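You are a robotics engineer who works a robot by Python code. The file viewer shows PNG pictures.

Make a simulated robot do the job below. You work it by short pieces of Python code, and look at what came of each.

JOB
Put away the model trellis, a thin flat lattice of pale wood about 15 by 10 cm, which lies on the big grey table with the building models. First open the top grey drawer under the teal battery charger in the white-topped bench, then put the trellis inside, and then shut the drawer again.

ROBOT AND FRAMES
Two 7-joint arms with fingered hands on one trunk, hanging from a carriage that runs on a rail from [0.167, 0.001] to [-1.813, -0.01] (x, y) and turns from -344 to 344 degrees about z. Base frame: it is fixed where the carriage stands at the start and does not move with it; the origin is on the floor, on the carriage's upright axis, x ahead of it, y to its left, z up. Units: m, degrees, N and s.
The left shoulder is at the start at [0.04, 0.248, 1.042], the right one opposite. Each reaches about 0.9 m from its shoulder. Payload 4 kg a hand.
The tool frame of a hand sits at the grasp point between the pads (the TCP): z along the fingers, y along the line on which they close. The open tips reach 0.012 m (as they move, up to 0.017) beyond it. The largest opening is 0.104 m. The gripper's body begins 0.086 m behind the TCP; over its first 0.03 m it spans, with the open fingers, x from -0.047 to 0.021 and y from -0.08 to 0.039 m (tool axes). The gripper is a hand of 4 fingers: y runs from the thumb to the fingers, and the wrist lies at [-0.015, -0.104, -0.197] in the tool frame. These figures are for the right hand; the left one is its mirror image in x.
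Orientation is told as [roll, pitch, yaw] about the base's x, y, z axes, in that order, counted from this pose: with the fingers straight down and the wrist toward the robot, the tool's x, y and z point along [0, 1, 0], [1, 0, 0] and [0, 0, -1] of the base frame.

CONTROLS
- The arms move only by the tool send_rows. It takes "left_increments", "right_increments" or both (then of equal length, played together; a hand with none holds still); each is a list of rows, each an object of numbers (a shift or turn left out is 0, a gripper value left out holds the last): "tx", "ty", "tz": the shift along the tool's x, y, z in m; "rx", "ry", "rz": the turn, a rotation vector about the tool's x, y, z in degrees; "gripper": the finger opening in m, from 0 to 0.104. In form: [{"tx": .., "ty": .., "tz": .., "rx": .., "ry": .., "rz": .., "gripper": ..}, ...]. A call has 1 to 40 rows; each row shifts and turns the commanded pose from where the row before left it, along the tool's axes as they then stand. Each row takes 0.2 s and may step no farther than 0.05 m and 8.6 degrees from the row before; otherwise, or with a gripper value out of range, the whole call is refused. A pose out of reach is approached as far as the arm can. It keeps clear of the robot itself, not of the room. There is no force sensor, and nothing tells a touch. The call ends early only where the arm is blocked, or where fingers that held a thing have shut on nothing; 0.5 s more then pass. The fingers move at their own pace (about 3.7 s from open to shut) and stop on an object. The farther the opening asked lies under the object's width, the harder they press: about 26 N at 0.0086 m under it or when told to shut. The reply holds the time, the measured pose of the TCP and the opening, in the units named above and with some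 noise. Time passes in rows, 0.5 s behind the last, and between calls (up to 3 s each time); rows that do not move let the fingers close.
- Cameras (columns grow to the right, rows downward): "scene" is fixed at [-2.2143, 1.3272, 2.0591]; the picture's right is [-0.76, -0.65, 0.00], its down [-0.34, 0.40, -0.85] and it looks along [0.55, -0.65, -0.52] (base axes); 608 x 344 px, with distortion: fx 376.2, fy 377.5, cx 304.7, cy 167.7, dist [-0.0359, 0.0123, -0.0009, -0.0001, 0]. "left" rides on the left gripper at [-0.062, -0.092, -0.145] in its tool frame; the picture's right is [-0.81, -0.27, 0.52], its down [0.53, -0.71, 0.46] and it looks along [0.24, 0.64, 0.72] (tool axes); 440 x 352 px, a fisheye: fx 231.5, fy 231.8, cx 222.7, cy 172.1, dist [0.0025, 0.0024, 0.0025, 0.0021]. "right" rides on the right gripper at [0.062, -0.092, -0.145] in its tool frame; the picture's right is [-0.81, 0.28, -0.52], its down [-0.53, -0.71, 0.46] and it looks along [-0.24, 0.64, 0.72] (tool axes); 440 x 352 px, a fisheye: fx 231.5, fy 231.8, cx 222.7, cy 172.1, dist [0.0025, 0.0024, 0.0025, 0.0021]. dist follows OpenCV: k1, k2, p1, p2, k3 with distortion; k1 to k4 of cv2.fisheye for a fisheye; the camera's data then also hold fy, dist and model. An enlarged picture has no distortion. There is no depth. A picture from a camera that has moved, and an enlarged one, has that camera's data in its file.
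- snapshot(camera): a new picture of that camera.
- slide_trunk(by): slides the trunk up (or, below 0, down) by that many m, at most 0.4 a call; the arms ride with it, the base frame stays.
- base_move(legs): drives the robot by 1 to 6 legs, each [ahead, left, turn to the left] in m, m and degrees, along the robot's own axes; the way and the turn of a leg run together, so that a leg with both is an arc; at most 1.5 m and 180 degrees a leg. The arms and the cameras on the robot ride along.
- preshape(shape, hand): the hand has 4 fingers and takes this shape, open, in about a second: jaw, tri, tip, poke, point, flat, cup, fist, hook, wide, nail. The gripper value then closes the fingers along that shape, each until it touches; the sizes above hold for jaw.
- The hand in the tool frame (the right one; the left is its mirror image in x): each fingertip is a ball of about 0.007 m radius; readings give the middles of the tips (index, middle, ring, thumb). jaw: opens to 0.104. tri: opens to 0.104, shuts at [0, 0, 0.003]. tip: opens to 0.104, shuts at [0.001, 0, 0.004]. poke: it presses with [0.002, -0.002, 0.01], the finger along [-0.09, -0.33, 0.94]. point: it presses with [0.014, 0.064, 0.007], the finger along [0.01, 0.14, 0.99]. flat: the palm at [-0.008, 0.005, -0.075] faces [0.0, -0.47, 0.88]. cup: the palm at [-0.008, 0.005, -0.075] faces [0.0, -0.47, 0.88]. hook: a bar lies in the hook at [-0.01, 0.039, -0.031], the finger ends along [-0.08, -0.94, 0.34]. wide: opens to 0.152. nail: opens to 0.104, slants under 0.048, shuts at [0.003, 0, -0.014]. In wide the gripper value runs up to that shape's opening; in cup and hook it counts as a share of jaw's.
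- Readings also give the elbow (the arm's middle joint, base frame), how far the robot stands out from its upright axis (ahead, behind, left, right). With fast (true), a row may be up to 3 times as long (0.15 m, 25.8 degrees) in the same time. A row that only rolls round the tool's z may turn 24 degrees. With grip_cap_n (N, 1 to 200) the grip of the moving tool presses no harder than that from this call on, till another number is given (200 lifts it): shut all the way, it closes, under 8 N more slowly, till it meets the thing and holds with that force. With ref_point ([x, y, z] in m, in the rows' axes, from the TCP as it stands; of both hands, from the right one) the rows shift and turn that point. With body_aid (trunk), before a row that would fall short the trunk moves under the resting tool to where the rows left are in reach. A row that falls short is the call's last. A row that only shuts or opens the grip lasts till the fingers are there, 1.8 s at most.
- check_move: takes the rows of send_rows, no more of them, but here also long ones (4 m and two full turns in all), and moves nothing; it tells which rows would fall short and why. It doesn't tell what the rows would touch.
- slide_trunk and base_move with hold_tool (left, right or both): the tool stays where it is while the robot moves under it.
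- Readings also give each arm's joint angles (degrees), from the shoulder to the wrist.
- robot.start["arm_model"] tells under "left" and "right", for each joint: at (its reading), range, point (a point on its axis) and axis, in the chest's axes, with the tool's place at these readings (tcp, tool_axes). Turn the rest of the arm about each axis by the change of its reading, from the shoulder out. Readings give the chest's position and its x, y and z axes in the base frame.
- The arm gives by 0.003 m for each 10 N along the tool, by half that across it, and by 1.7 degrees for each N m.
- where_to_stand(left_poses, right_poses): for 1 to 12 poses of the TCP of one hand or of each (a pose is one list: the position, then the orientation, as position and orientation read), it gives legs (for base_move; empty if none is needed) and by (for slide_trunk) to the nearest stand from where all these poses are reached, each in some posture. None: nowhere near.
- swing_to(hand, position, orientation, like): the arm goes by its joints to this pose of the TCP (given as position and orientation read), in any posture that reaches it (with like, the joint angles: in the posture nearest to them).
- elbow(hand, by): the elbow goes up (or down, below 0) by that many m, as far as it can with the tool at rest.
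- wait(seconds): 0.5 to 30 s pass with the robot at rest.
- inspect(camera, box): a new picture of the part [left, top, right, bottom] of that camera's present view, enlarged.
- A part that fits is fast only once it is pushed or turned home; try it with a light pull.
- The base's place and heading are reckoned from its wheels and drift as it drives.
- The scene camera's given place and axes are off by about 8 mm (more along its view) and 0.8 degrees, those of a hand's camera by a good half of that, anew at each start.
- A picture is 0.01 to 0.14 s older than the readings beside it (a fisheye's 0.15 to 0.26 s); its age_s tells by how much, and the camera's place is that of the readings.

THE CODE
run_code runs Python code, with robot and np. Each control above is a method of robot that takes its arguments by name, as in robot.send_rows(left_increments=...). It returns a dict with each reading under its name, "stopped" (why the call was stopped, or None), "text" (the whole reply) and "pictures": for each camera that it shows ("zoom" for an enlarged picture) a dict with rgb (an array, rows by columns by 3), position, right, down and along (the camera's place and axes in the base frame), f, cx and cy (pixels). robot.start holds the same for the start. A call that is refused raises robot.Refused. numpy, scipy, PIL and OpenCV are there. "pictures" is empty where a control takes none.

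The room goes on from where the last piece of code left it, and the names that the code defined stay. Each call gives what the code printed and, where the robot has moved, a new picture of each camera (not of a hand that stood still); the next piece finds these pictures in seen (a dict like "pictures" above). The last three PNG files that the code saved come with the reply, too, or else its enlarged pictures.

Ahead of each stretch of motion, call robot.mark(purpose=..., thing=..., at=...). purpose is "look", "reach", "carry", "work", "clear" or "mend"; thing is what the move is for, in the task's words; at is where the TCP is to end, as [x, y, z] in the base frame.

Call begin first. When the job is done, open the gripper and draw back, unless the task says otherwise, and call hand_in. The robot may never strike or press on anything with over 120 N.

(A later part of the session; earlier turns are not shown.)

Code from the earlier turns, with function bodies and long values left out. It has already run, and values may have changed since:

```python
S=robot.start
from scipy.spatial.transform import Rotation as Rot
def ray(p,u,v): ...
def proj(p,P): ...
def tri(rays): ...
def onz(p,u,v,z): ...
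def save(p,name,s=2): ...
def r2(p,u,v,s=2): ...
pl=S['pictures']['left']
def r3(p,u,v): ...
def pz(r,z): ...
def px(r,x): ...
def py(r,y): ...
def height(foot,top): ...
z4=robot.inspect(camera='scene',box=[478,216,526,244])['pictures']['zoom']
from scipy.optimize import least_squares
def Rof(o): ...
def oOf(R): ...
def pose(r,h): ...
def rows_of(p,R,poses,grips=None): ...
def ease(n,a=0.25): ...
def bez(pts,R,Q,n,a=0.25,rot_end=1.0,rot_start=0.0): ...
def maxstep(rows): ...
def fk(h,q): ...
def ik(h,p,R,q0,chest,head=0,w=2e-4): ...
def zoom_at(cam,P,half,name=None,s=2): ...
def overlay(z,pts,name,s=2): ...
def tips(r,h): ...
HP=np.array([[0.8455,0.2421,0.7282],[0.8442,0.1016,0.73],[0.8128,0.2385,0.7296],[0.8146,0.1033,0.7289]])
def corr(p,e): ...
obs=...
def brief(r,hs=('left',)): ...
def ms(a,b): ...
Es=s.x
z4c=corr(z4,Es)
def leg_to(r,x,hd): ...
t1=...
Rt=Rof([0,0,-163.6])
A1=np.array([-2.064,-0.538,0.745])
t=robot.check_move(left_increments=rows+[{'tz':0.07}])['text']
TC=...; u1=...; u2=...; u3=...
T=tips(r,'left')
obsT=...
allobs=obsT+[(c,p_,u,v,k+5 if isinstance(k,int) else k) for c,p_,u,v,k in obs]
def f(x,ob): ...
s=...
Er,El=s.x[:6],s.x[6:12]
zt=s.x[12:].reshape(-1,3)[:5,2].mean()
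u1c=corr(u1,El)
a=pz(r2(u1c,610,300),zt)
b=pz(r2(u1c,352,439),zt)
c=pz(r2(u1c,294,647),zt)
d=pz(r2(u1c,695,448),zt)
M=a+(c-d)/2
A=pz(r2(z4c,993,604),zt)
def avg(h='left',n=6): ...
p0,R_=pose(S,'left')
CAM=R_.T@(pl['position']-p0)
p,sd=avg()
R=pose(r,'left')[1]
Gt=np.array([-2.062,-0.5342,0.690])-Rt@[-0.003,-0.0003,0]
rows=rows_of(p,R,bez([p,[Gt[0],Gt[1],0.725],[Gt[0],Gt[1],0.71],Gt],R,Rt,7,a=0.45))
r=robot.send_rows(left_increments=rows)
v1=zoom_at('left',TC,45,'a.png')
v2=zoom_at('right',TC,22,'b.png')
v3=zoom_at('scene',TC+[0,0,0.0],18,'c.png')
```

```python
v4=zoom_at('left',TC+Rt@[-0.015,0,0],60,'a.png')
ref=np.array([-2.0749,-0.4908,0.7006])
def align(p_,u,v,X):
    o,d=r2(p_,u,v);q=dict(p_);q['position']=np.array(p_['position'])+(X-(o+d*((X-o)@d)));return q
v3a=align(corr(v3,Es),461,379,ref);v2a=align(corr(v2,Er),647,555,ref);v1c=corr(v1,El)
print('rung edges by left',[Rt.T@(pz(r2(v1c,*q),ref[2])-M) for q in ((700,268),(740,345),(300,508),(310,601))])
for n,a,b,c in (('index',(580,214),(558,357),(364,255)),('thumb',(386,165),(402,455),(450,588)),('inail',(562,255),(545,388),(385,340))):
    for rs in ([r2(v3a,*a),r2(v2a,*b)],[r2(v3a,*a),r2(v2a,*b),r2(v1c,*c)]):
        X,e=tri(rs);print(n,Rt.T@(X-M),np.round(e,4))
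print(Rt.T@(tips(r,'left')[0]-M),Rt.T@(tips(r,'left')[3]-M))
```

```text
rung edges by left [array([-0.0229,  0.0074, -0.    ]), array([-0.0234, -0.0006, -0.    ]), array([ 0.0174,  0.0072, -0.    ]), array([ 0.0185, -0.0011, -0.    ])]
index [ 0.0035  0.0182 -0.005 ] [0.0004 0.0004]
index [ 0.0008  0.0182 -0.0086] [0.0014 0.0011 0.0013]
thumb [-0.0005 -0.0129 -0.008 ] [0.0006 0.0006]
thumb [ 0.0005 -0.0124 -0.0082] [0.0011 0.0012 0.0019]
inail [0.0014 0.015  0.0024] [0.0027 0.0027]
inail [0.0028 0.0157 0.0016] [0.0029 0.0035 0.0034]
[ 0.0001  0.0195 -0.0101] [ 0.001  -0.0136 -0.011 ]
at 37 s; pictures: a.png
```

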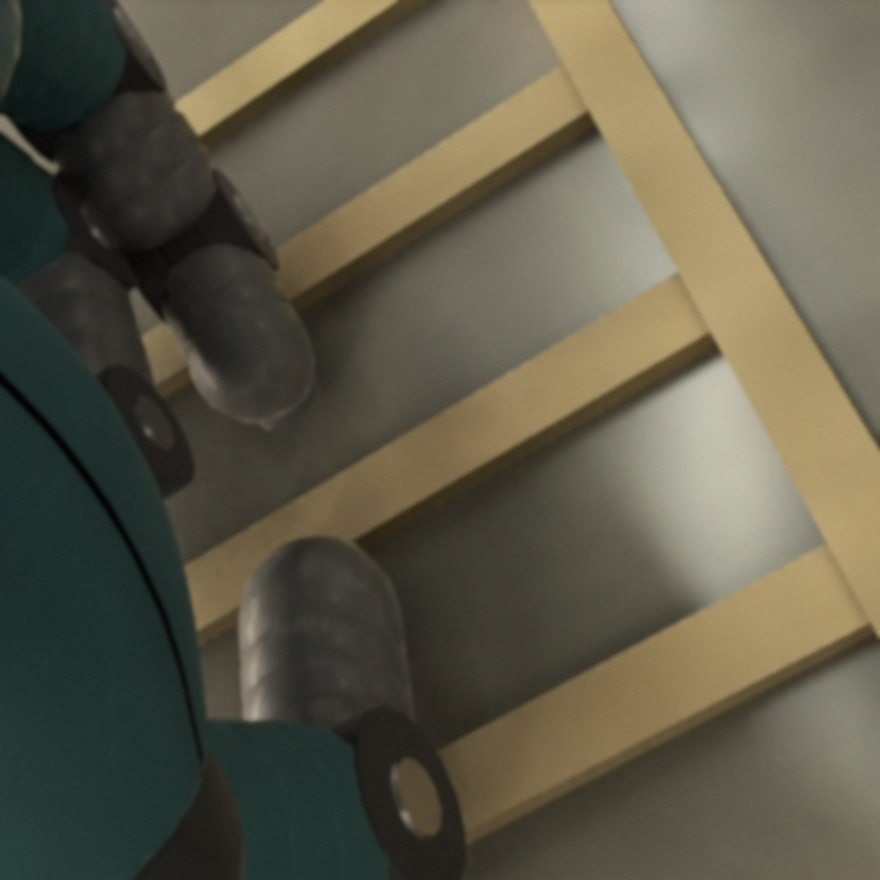

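```python
r=robot.send_rows(left_increments=[{'tz':-0.002,'gripper':0.0},{'gripper':0.0},{},{}],grip_cap_n=5);brief(r)
v1=zoom_at('left',TC,45,'a.png');v2=zoom_at('right',TC,22,'b.png');v3=zoom_at('scene',TC+[0,0,0.0],18,'c.png')
```

```text
stopped None t 38.3 base [-1.6751, -0.0057, -150.8] chest [-1.6757, -0.0083, 1.2813] out [0.675, 0.094, 0.492, 0.468]
left
  ('position', [-2.0647, -0.5377, 0.696])
  ('orientation', [-0.1, -0.5, -163.5])
  ('grip_width', 0.0032)
  ('fingertips', [[-0.0035, 0.004, -0.0148], [0.009, -0.0035, -0.0474], [0.025, -0.0076, -0.055], [-0.0032, -0.0097, -0.016]])
  ('joint angles', [30.9, 34.8, -54.9, 64.7, 37.1, -30.3, 19.6])
  ('elbow', [-1.6465, -0.4673, 1.0529])
at 38 s; pictures: scene, left, a.png, b.png, c.png
```

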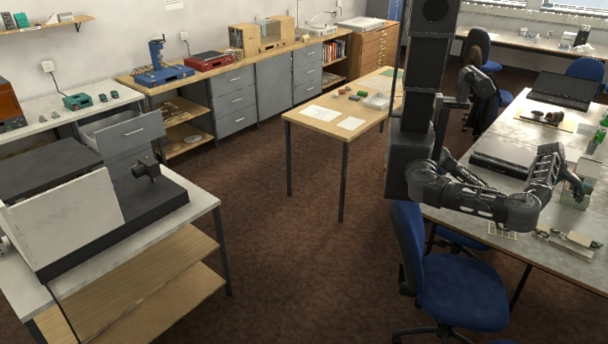

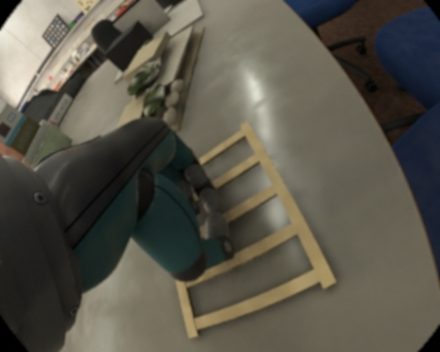

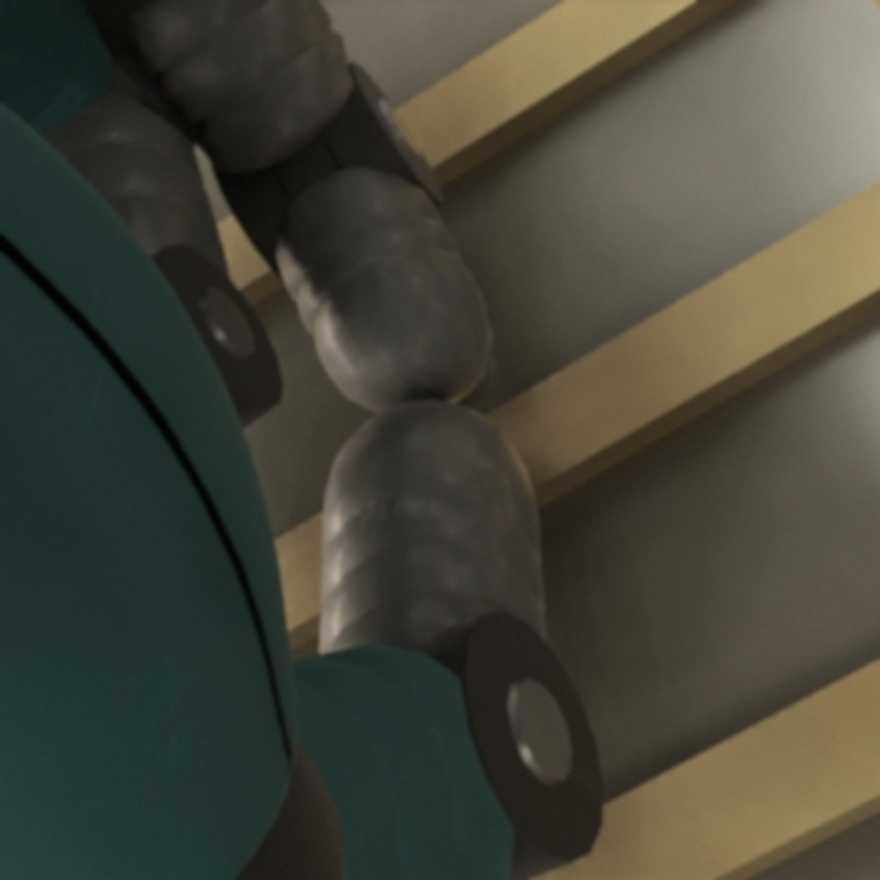

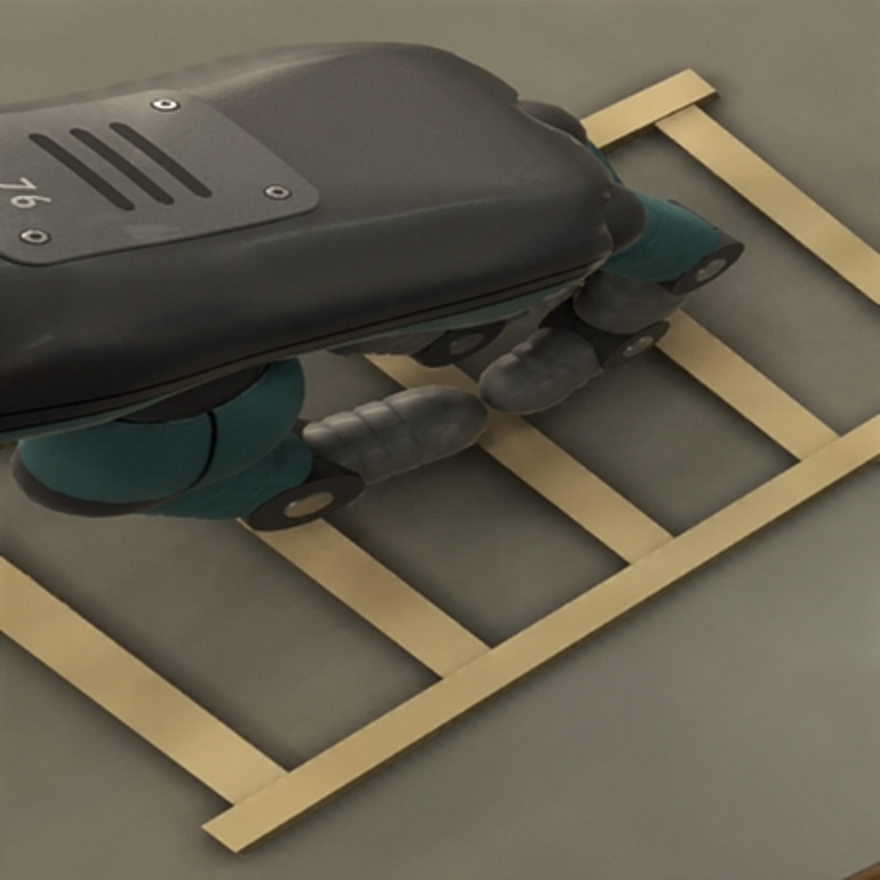

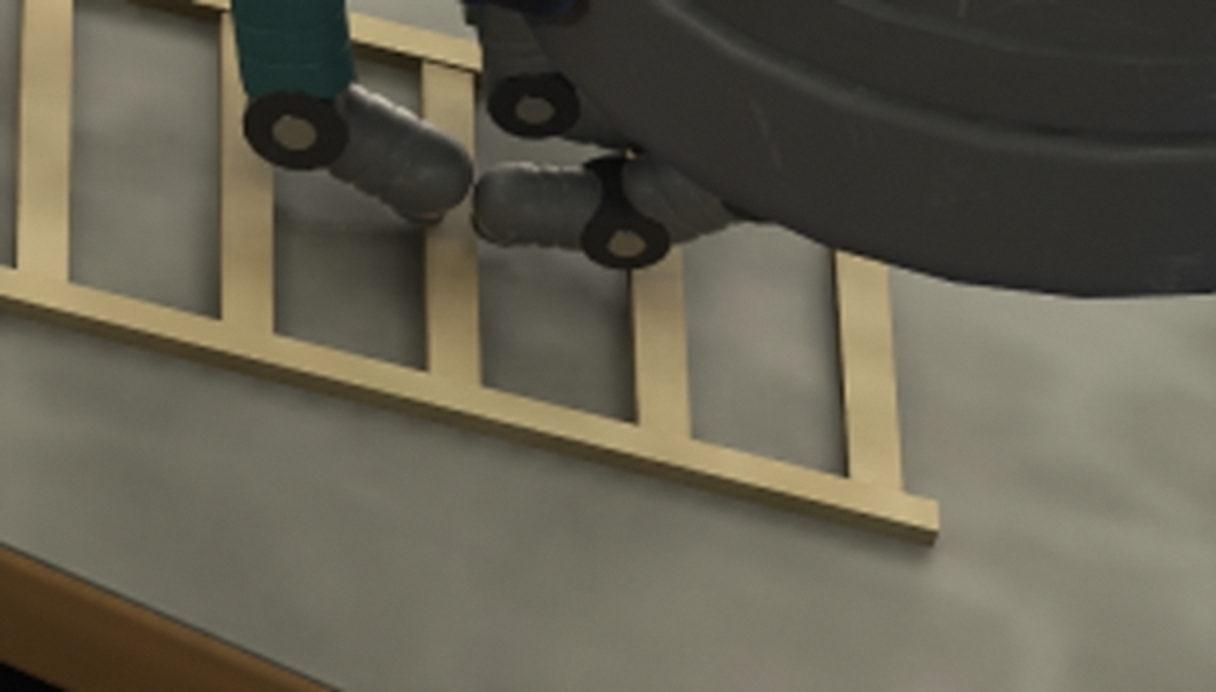

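```python
robot.mark(purpose='carry',thing='model trellis',at=[-2.062,-0.537,0.712])
r=robot.send_rows(left_increments=[{'tz':-0.005},{'tz':-0.007},{'tz':-0.008}]);brief(r)
w1=zoom_at('left',TC+[0,0,0.015],60,'a.png');w2=zoom_at('right',TC,22,'b.png');w3=zoom_at('scene',TC+[0,0,0.0],18,'c.png')
```

```text
stopped None t 39.4 base [-1.6751, -0.0057, -150.8] chest [-1.6752, -0.0078, 1.2813] out [0.674, 0.094, 0.502, 0.469]
left
  ('position', [-2.0619, -0.5363, 0.7112])
  ('orientation', [0.1, 0.0, -163.4])
  ('grip_width', 0.0001)
  ('fingertips', [[-0.0035, 0.004, -0.0148], [0.0077, -0.0028, -0.0571], [0.0251, -0.0051, -0.0642], [-0.0032, -0.0084, -0.0163]])
  ('joint angles', [30.4, 36.7, -54.1, 69.0, 36.4, -33.2, 21.0])
  ('elbow', [-1.6413, -0.4722, 1.053])
at 39 s; pictures: scene, left, a.png, b.png, c.png
```

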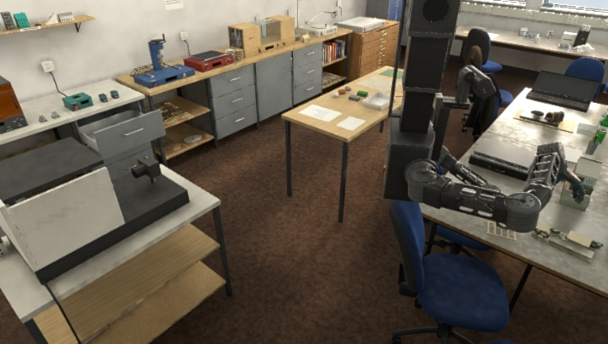

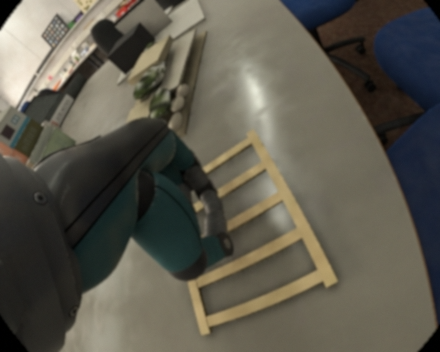

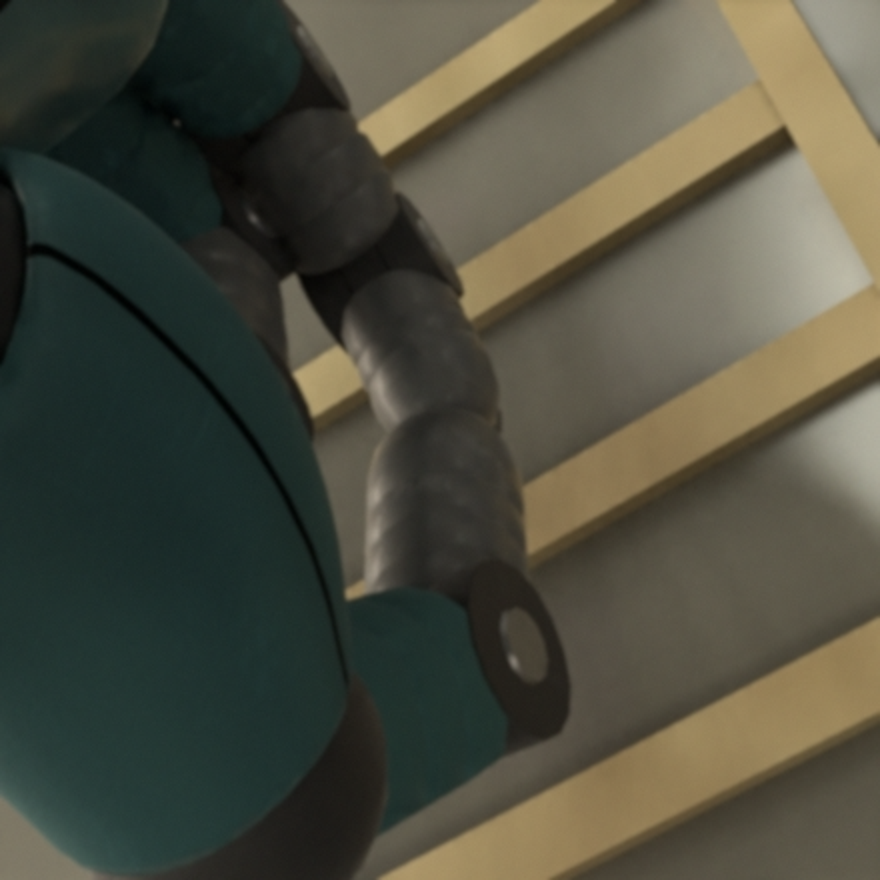

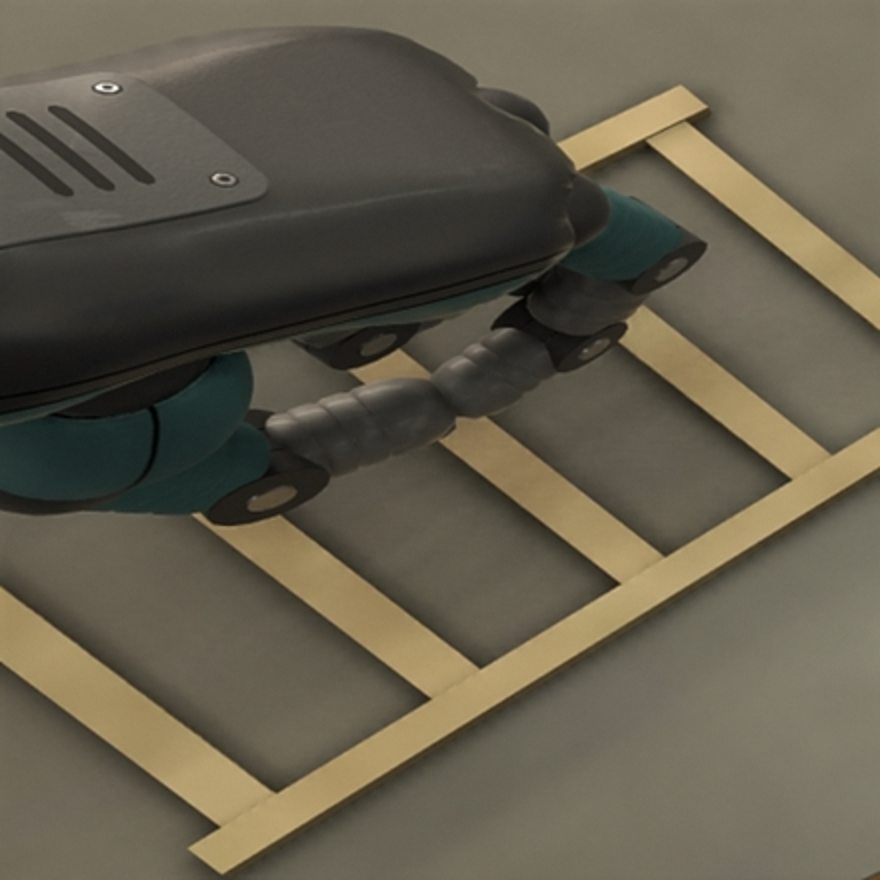

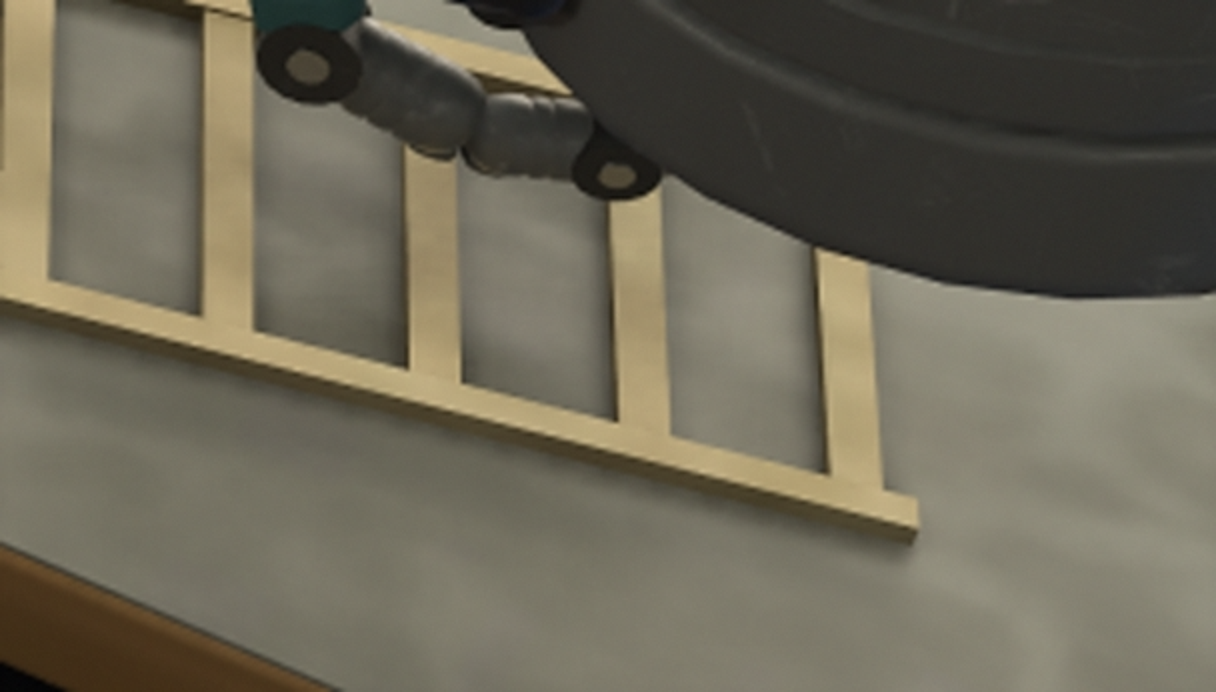

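```python
for n,p_,u,v in (('start',z4,995,603),('hover',u3,799,550),('contact',v3,946,533),('shut',v3,939,533),('lifted',w3,919,532)):
    print(n,Rt.T@(pz(r2(corr(p_,Es),u,v),.7006)-M))
# geometry of the hand seen from the scene camera: thumb IP pin and index DIP pin
for n,a,b in (('thumb pin',(294,132),(308,504)),('index pin',(625,244),(638,345))):
    X,e=tri([r2(align(corr(v3,Es),455,379,ref),*a),r2(align(corr(v2,Er),654,552,ref),*b)]);print('shut',n,Rt.T@(X-M),e)
for n,a,b in (('thumb pin',(307,66),(272,498)),('index pin',(616,175),(593,347)),('thumb nail',(452,152),(452,428))):
    X,e=tri([r2(align(corr(w3,Es),435,376,ref),*a),r2(align(corr(w2,Er),644,570,ref),*b)]);print('lifted',n,Rt.T@(X-M),e)
import os;print(sorted(os.listdir('.')))
w4=robot.snapshot(camera='left')['pictures']['left'];save(w4,'a.png',3)
w5=robot.inspect(camera='left',box=[295,245,355,305])['pictures']['zoom'];save(w5,'b.png',2)
w6=robot.inspect(camera='left',box=[225,115,285,175])['pictures']['zoom'];save(w6,'c.png',2)
```

```text
start [-0.0461  0.0662 -0.    ]
hover [-0.0447  0.0662 -0.    ]
contact [-0.0461  0.0677 -0.    ]
shut [-0.0466  0.0666 -0.    ]
lifted [-0.0477  0.0635 -0.    ]
shut thumb pin [-0.0033 -0.0283 -0.0126] [0.00015567953072716755, 0.00015567953072734045]
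shut index pin [-0.0046  0.0263 -0.0071] [0.0003952541861039087, 0.0003952541861043683]
lifted thumb pin [-0.004  -0.0273 -0.0283] [5.759422788728842e-05, 5.759422788681973e-05]
lifted index pin [-0.0047  0.0238 -0.0218] [2.8718062040690475e-05, 2.8718062041225705e-05]
lifted thumb nail [-0.0038 -0.0013 -0.0175] [0.00014486089448581527, 0.00014486089448577182]
['.link', '.mark', '.new', '.shown', 'a.png', 'b.png', 'c.png', 'now.json', 'pics', 'printed.txt', 'zl.png', 'zr.png', 'zs.png']
at 39 s; pictures: a.png, b.png, c.png
```

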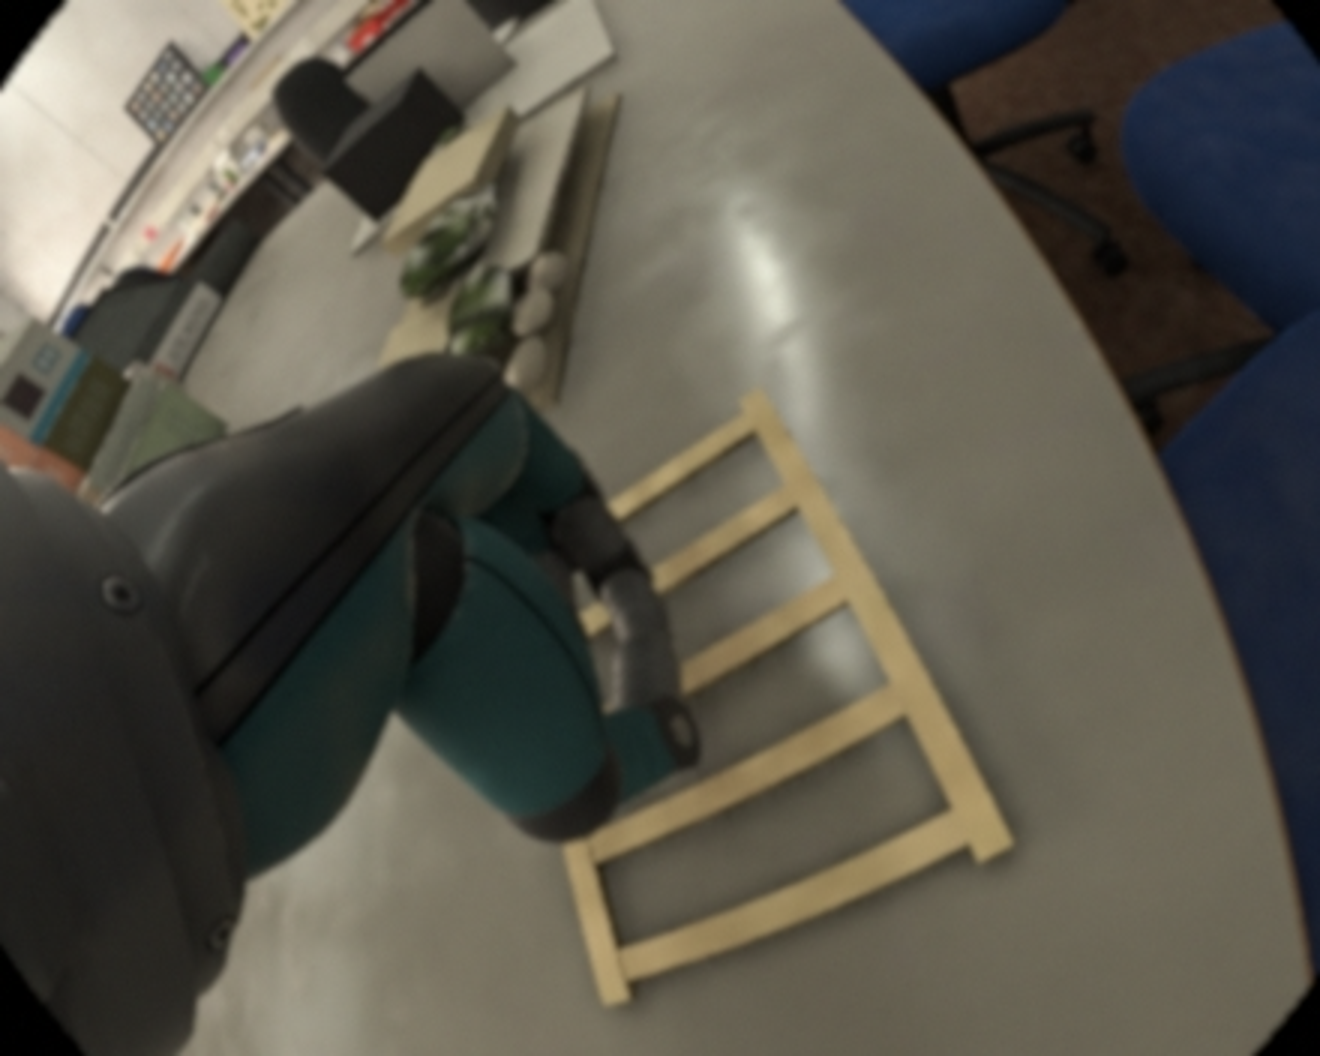

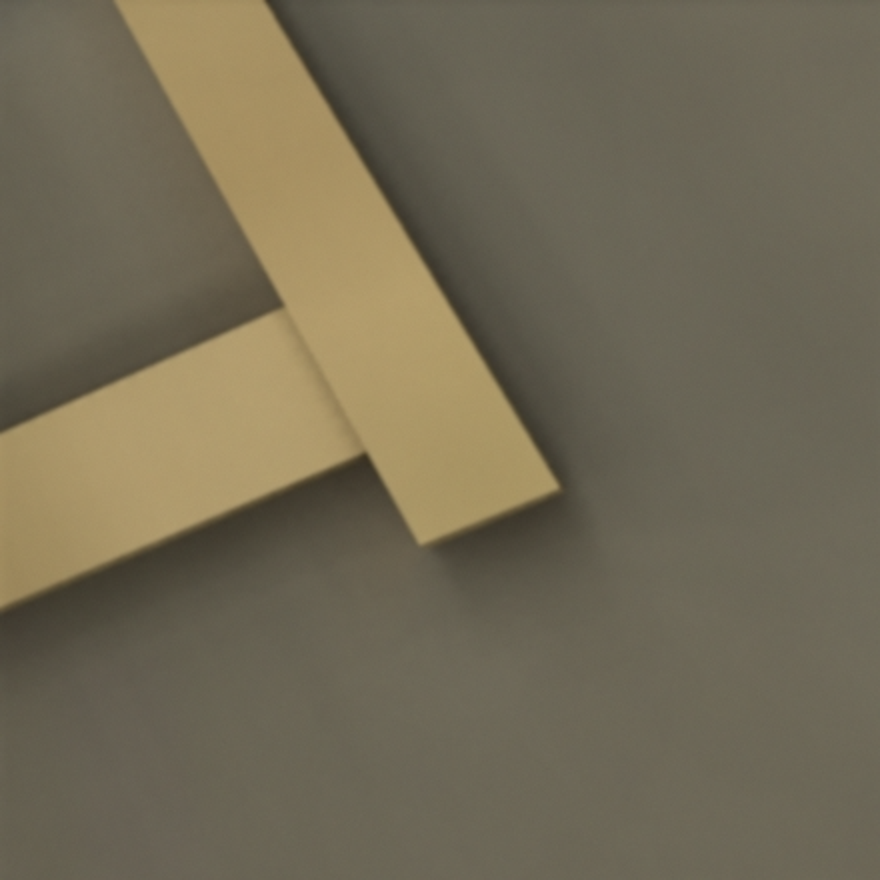

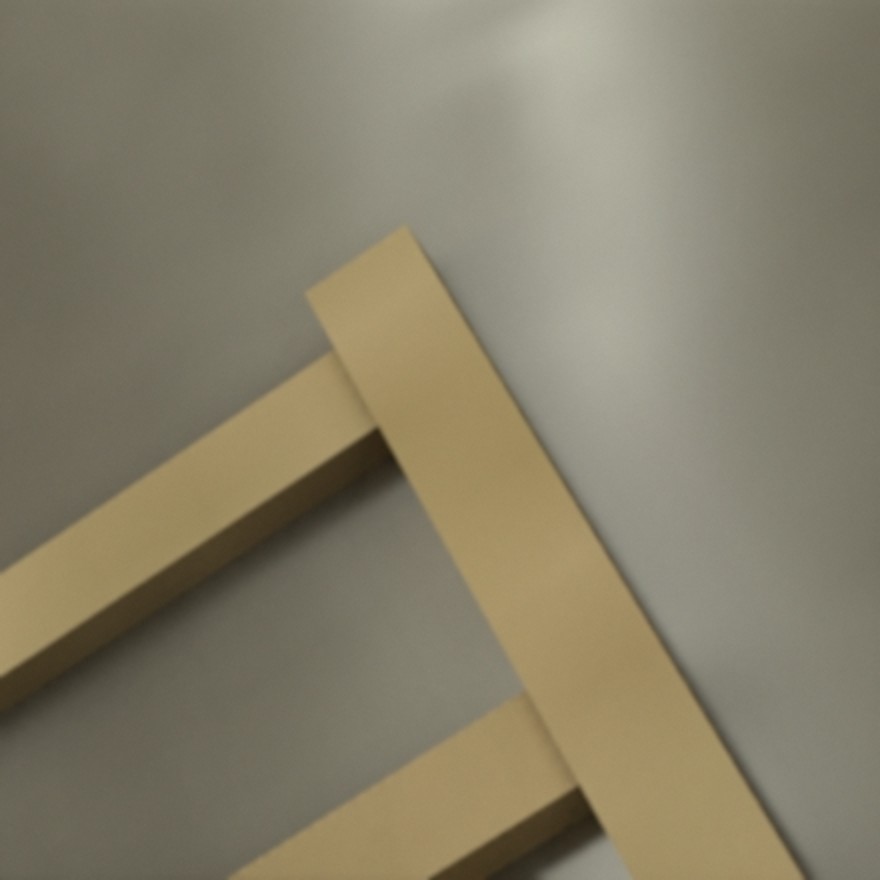

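```python
w7=robot.inspect(camera='left',box=[175,290,235,350])['pictures']['zoom'];save(w7,'a.png',2)
w4c,w5c,w6c=corr(w4,El),corr(w5,El),corr(w6,El)
for zt in (0.7006,0.703):
    FR=pz(r2(w6c,407,226),zt);NR=pz(r2(w5c,561,488),zt);NL=pz(r3(w4c,606,1007),zt)
    print(zt,FR,NR,NL,'len',np.linalg.norm(FR-NR),'wid',np.linalg.norm(NL-NR),'centre',(FR+NL)/2,'yaw',np.degrees(np.arctan2(*(FR-NR)[1::-1])))
    A=pz(r2(w6c,200,546),zt);B_=pz(r2(w6c,380,429),zt);n=np.cross(B_-A,[0,0,1]);o,d=r2(w6c,200,583);print('rung height',A[2]-(o+d*((A-o)@n)/(d@n))[2])
p,R=pose(r,'left')
for yaw in (-73.5,106.5):
    Rw=Rof([0,0,yaw]);P=bez([p,p+[0,0,0.05]],R,Rw,13,a=0.15)+[(np.array([-2.061,-0.534,0.703]),Rw)]
    print(yaw,robot.check_move(left_increments=rows_of(p,R,P))['text'])
    q=r['left_joint angles']
    for a,b in P: q,e,pts=ik('left',a,b,q,np.array(r['chest position']),-150.8)
    print(q.round(0),e,pts[3],pts[5])
```

```text
0.7006 [-2.1496 -0.5032  0.7006] [-2.0034 -0.4599  0.7006] [-1.9727 -0.5629  0.7006] len 0.1524798283731703 wid 0.1075512947387391 centre [-2.0612 -0.5331  0.7006] yaw -163.49650814159762
rung height 0.003020407960784399
0.703 [-2.1473 -0.5024  0.703 ] [-2.0033 -0.4597  0.703 ] [-1.9731 -0.5612  0.703 ] len 0.15012303659604762 wid 0.10588893710256185 centre [-2.0602 -0.5318  0.703 ] yaw -163.4965081415976
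rung height 0.002973723276511797
-73.5 every row is in reach
left fingertips at the last pose, as now bent (base frame): [[-2.064, -0.54, 0.718], [-2.054, -0.53, 0.76], [-2.038, -0.523, 0.767], [-2.066, -0.528, 0.719]]
[ 34.   7. -35.  46. -12. -81. 105.] 5.128574824326046e-06 [-1.7536 -0.3627  1.0263] [-2.0763 -0.4296  0.9002]
106.5 left hand would fall short: row 13, 14 (row 13: the arm is stretched; short by 0.003 m and 5.0 degrees; the last pose is in reach with the trunk moved by -0.2 m; with body_aid the robot looks for a place from which the rows are in reach)
left fingertips at the last pose, as now bent (base frame): [[-2.058, -0.53, 0.718], [-2.068, -0.54, 0.76], [-2.084, -0.547, 0.767], [-2.056, -0.541, 0.719]]
[  53.   14.  -51.   10.   91.  -74. -123.] 0.02838526910936014 [-1.7974 -0.4231  1.106 ] [-2.023  -0.617   0.9163]
at 39 s; pictures: scene, a.png
```

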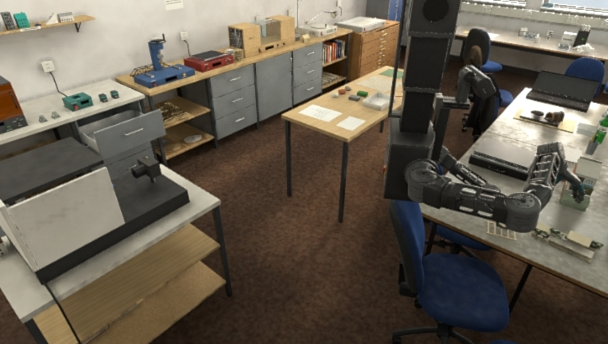

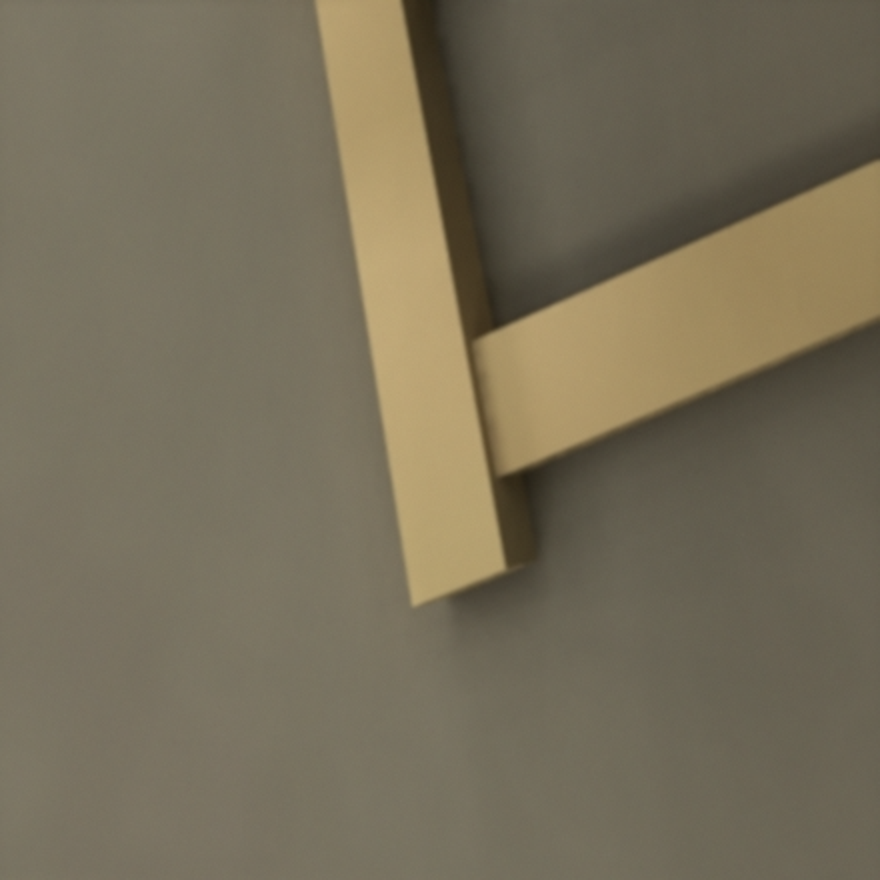

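```python
TC=np.array([-2.0605,-0.532,0.703]);Rw=Rof([0,0,-73.5])
A2=np.array([TC[0],TC[1],0.74])
rows=rows_of(p,R,bez([p,A2],R,Rw,13,a=0.15),0.104);print(maxstep(rows))
robot.mark(purpose='mend',thing='model trellis',at=[TC[0],TC[1],0.708])
r=robot.send_rows(left_increments=rows,grip_cap_n=200);brief(r)
r=robot.preshape(shape='wide',hand='left');brief(r)
r=robot.send_rows(left_increments=[{'tz':0.004,'gripper':0.118},{'tz':0.005},{'tz':0.005},{'tz':0.004}]);brief(r)
x1=zoom_at('left',TC,105,'a.png');x2=zoom_at('right',TC,32,'b.png');x3=zoom_at('scene',TC,26,'c.png')
```

```text
(np.float64(0.0025021171747830247), np.float64(7.715892835977576))
stopped None t 42.5 base [-1.6751, -0.0057, -150.8] chest [-1.6753, -0.0078, 1.2818] out [0.674, 0.094, 0.359, 0.469]
left
  ('position', [-2.0607, -0.5326, 0.7405])
  ('orientation', [-0.1, 0.2, -73.7])
  ('grip_width', 0.0993)
  ('fingertips', [[0.0002, 0.0571, 0.003], [0.0075, -0.003, -0.048], [0.0251, -0.0071, -0.0563], [-0.0004, -0.0602, 0.0014]])
  ('joint angles', [30.8, 8.9, -31.5, 57.5, -13.8, -87.8, 101.4])
  ('elbow', [-1.7404, -0.3652, 1.0183])
stopped None t 43.4 base [-1.6751, -0.0057, -150.8] chest [-1.6752, -0.0078, 1.2818] out [0.674, 0.094, 0.367, 0.469]
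left
  ('position', [-2.0602, -0.5327, 0.7402])
  ('orientation', [-0.1, 0.2, -73.8])
  ('grip_width', 0.1508)
  ('fingertips', [[-0.0058, 0.0815, -0.0135], [0.0115, 0.081, -0.0112], [0.0277, 0.0787, -0.0143], [-0.0002, -0.0837, -0.014]])
  ('joint angles', [30.7, 9.0, -31.5, 57.5, -13.7, -87.7, 101.3])
  ('elbow', [-1.7355, -0.3657, 1.0169])
stopped None t 44.7 base [-1.6751, -0.0057, -150.8] chest [-1.6752, -0.0078, 1.2818] out [0.674, 0.094, 0.352, 0.469]
left
  ('position', [-2.0606, -0.5322, 0.7214])
  ('orientation', [-0.1, 0.2, -73.8])
  ('grip_width', 0.1224)
  ('fingertips', [[-0.0057, 0.0633, -0.001], [0.0114, 0.0644, 0.0004], [0.0274, 0.0674, -0.0036], [0.0002, -0.0633, -0.0013]])
  ('joint angles', [31.4, 7.8, -31.8, 53.0, -14.3, -84.6, 102.6])
  ('elbow', [-1.7461, -0.365, 1.0175])
at 45 s; pictures: scene, left, a.png, b.png, c.png
```

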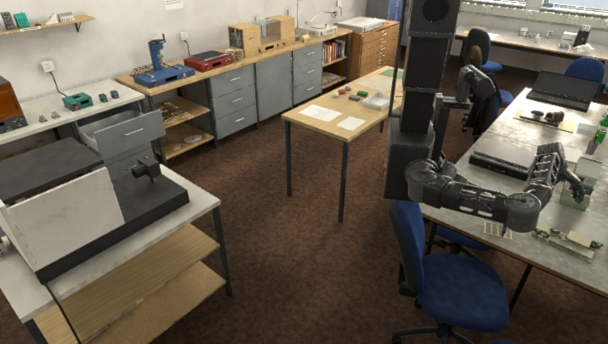

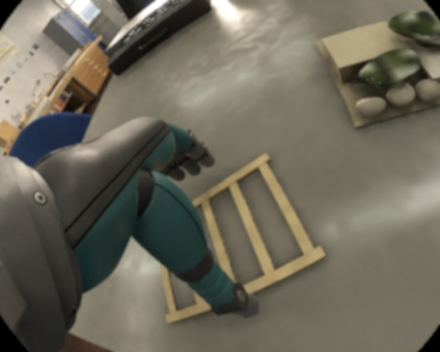

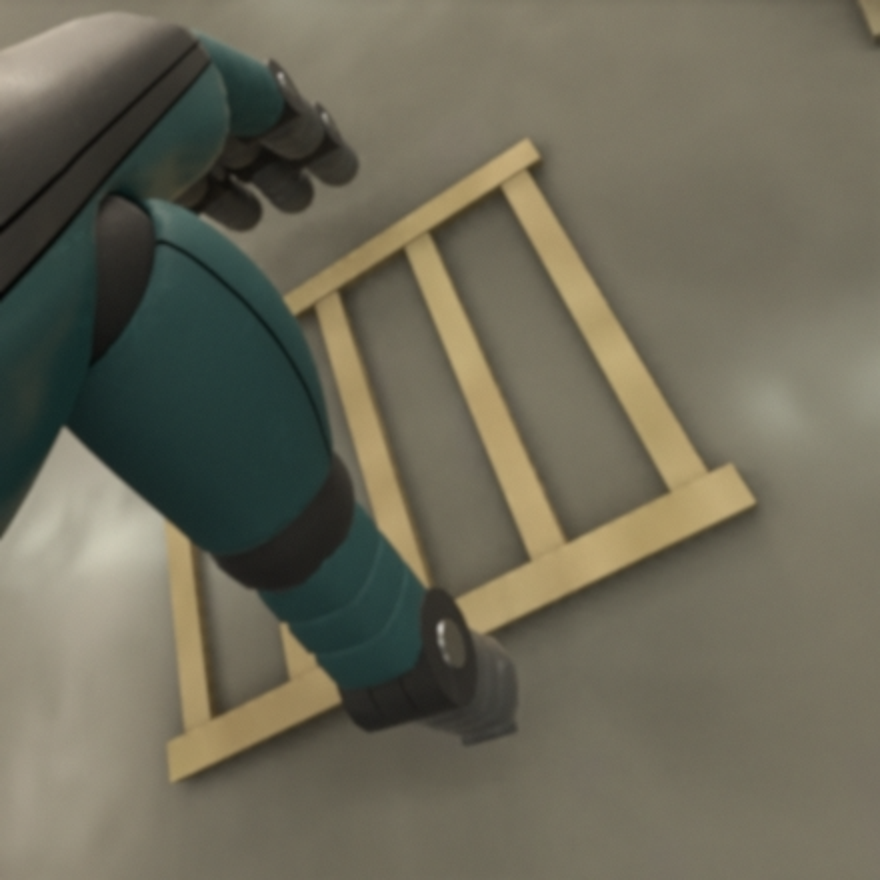

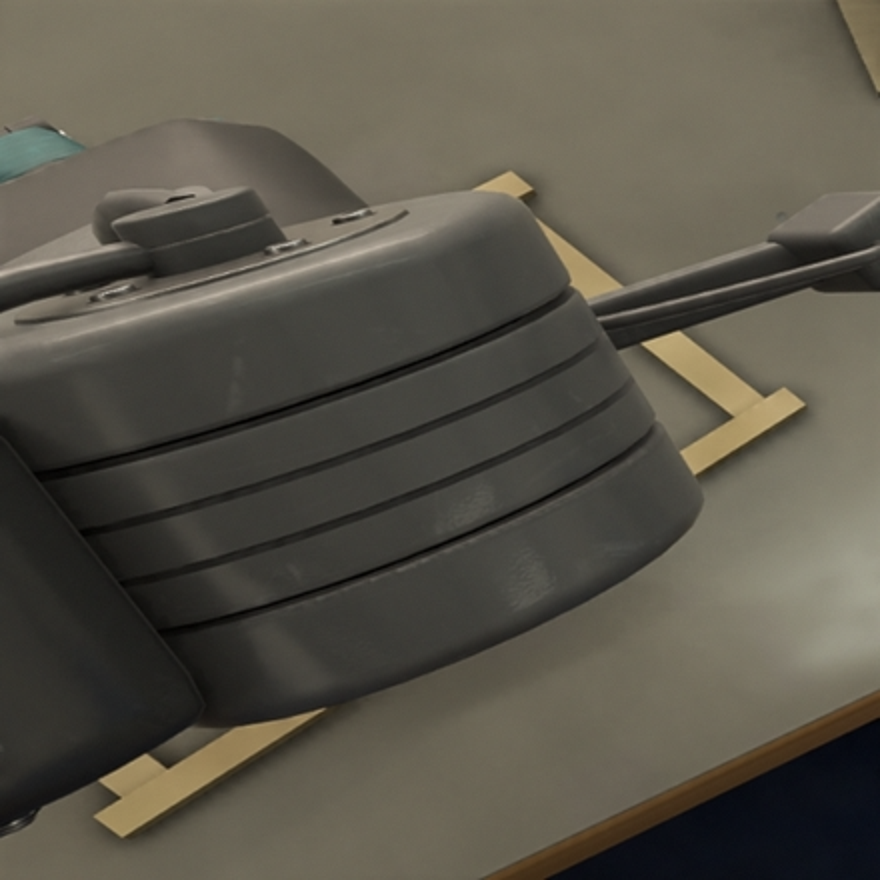

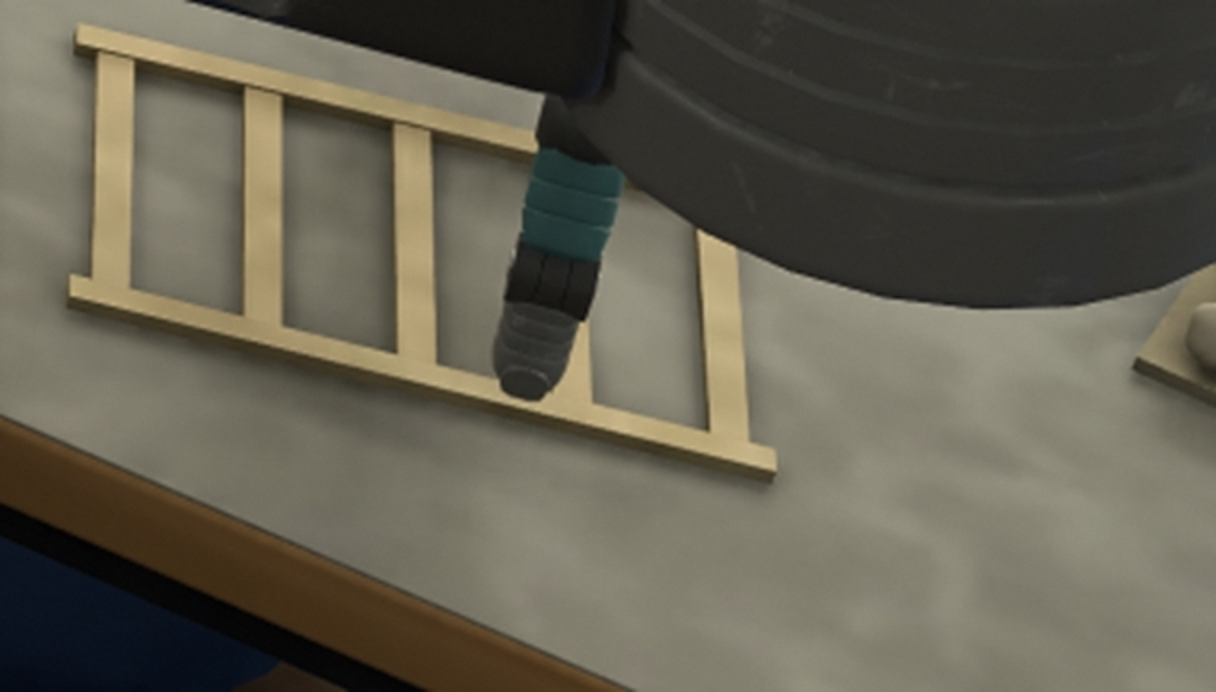

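```python
p,R=pose(r,'left');x1c=corr(x1,El)
for zt in (0.700,0.703,0.706):
    C=np.array([pz(r2(x1c,*q),zt) for q in ((529,137),(758,502),(171,783))]);print(zt,(C-p)@R,np.linalg.norm(C[1]-C[2]),np.linalg.norm(C[1]-C[0]),(C[0]+C[2])/2)
T=tips(r,'left')
x3a=align(corr(x3,Es),776,469,np.array([-2.1473,-0.5024,0.703]))
print((proj(x3a,T)+.5)*2-.5,(proj(x1c,T)+.5)*2-.5)
print(tri([r2(x3a,530,362),r2(x1c,478,690)]),T[3])
print(Rt.T@(pz(r2(corr(x3,Es),776,469),.7006)-M))
```

```text
0.7 [[-0.0551  0.0537  0.0213]
 [-0.0564 -0.0547  0.0217]
 [ 0.0967 -0.0566  0.0214]] 0.15311564811343503 0.10848633194900734 [-2.0411 -0.525   0.7   ]
0.703 [[-0.0553  0.0513  0.0183]
 [-0.0565 -0.0553  0.0187]
 [ 0.0939 -0.0571  0.0184]] 0.1504098403245532 0.10656919829485989 [-2.0429 -0.5239  0.703 ]
0.706 [[-0.0554  0.0488  0.0153]
 [-0.0566 -0.0559  0.0157]
 [ 0.0911 -0.0577  0.0154]] 0.14770403253567113 0.10465206464071238 [-2.0448 -0.5229  0.706 ]
[[466.5063  24.0327]
 [387.6621   7.3102]
 [320.354  -29.9886]
 [441.6822 341.5093]] [[340.8972 168.8701]
 [296.7506 199.556 ]
 [245.246  214.4276]
 [478.251  660.5181]]
(array([-2.0906, -0.4653,  0.7356]), [0.006833790414424242, 0.006833790414423684]) [-2.0781 -0.4714  0.7229]
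[-0.0504  0.0454 -0.    ]
at 45 s; pictures: none, as the robot has not moved
```

```python
TC=np.array([-2.0429,-0.5239,0.7035])
Rw2=Rof([0,0,-73.2])@Rot.from_euler('y',3.5,degrees=True).as_matrix()
Gw=np.array([TC[0],TC[1],0.7075])-Rof([0,0,-73.2])@[0.002,-0.0007,0]
rows=rows_of(p,R,bez([p,Gw+[0,0,0.014],Gw+[0,0,0.01],Gw],R,Rw2,6,a=0.35,rot_end=0.7));print(maxstep(rows))
t=robot.check_move(left_increments=rows)['text'];print(t)
robot.mark(purpose='reach',thing='model trellis',at=Gw.tolist())
r=robot.send_rows(left_increments=rows);brief(r);print(Gw,oOf(Rw2),tips(r,'left'))
x1=zoom_at('left',TC,105,'a.png');x2=zoom_at('left',tips(r,'left')[0],30,'b.png');x3=zoom_at('scene',TC,22,'c.png')
```

```text
(np.float64(0.00600748812145504), np.float64(1.1588003503608364))
every row is in reach
left fingertips at the last pose, as now bent (base frame): [[-2.032, -0.587, 0.709], [-2.015, -0.583, 0.709], [-1.999, -0.582, 0.714], [-2.063, -0.465, 0.709]]
stopped None t 46.3 base [-1.6752, -0.0057, -150.8] chest [-1.6753, -0.0078, 1.2818] out [0.674, 0.094, 0.353, 0.469]
left
  ('position', [-2.0452, -0.5258, 0.7089])
  ('orientation', [3.3, 0.2, -72.8])
  ('grip_width', 0.1165)
  ('fingertips', [[-0.0063, 0.064, -0.0013], [0.0118, 0.0663, -0.0002], [0.0274, 0.0674, -0.0036], [0.0001, -0.0659, -0.0025]])
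  ('joint angles', [31.2, 6.9, -31.7, 50.7, -14.3, -86.0, 102.2])
  ('elbow', [-1.7433, -0.3573, 1.0196])
[-2.0446 -0.5251  0.7075] [  3.5   0.  -73.2] [[-2.0324 -0.5888  0.7096]
 [-2.0144 -0.5857  0.7095]
 [-1.9993 -0.5822  0.7138]
 [-2.0647 -0.4629  0.7116]]
at 46 s; pictures: scene, left, a.png, b.png, c.png
```

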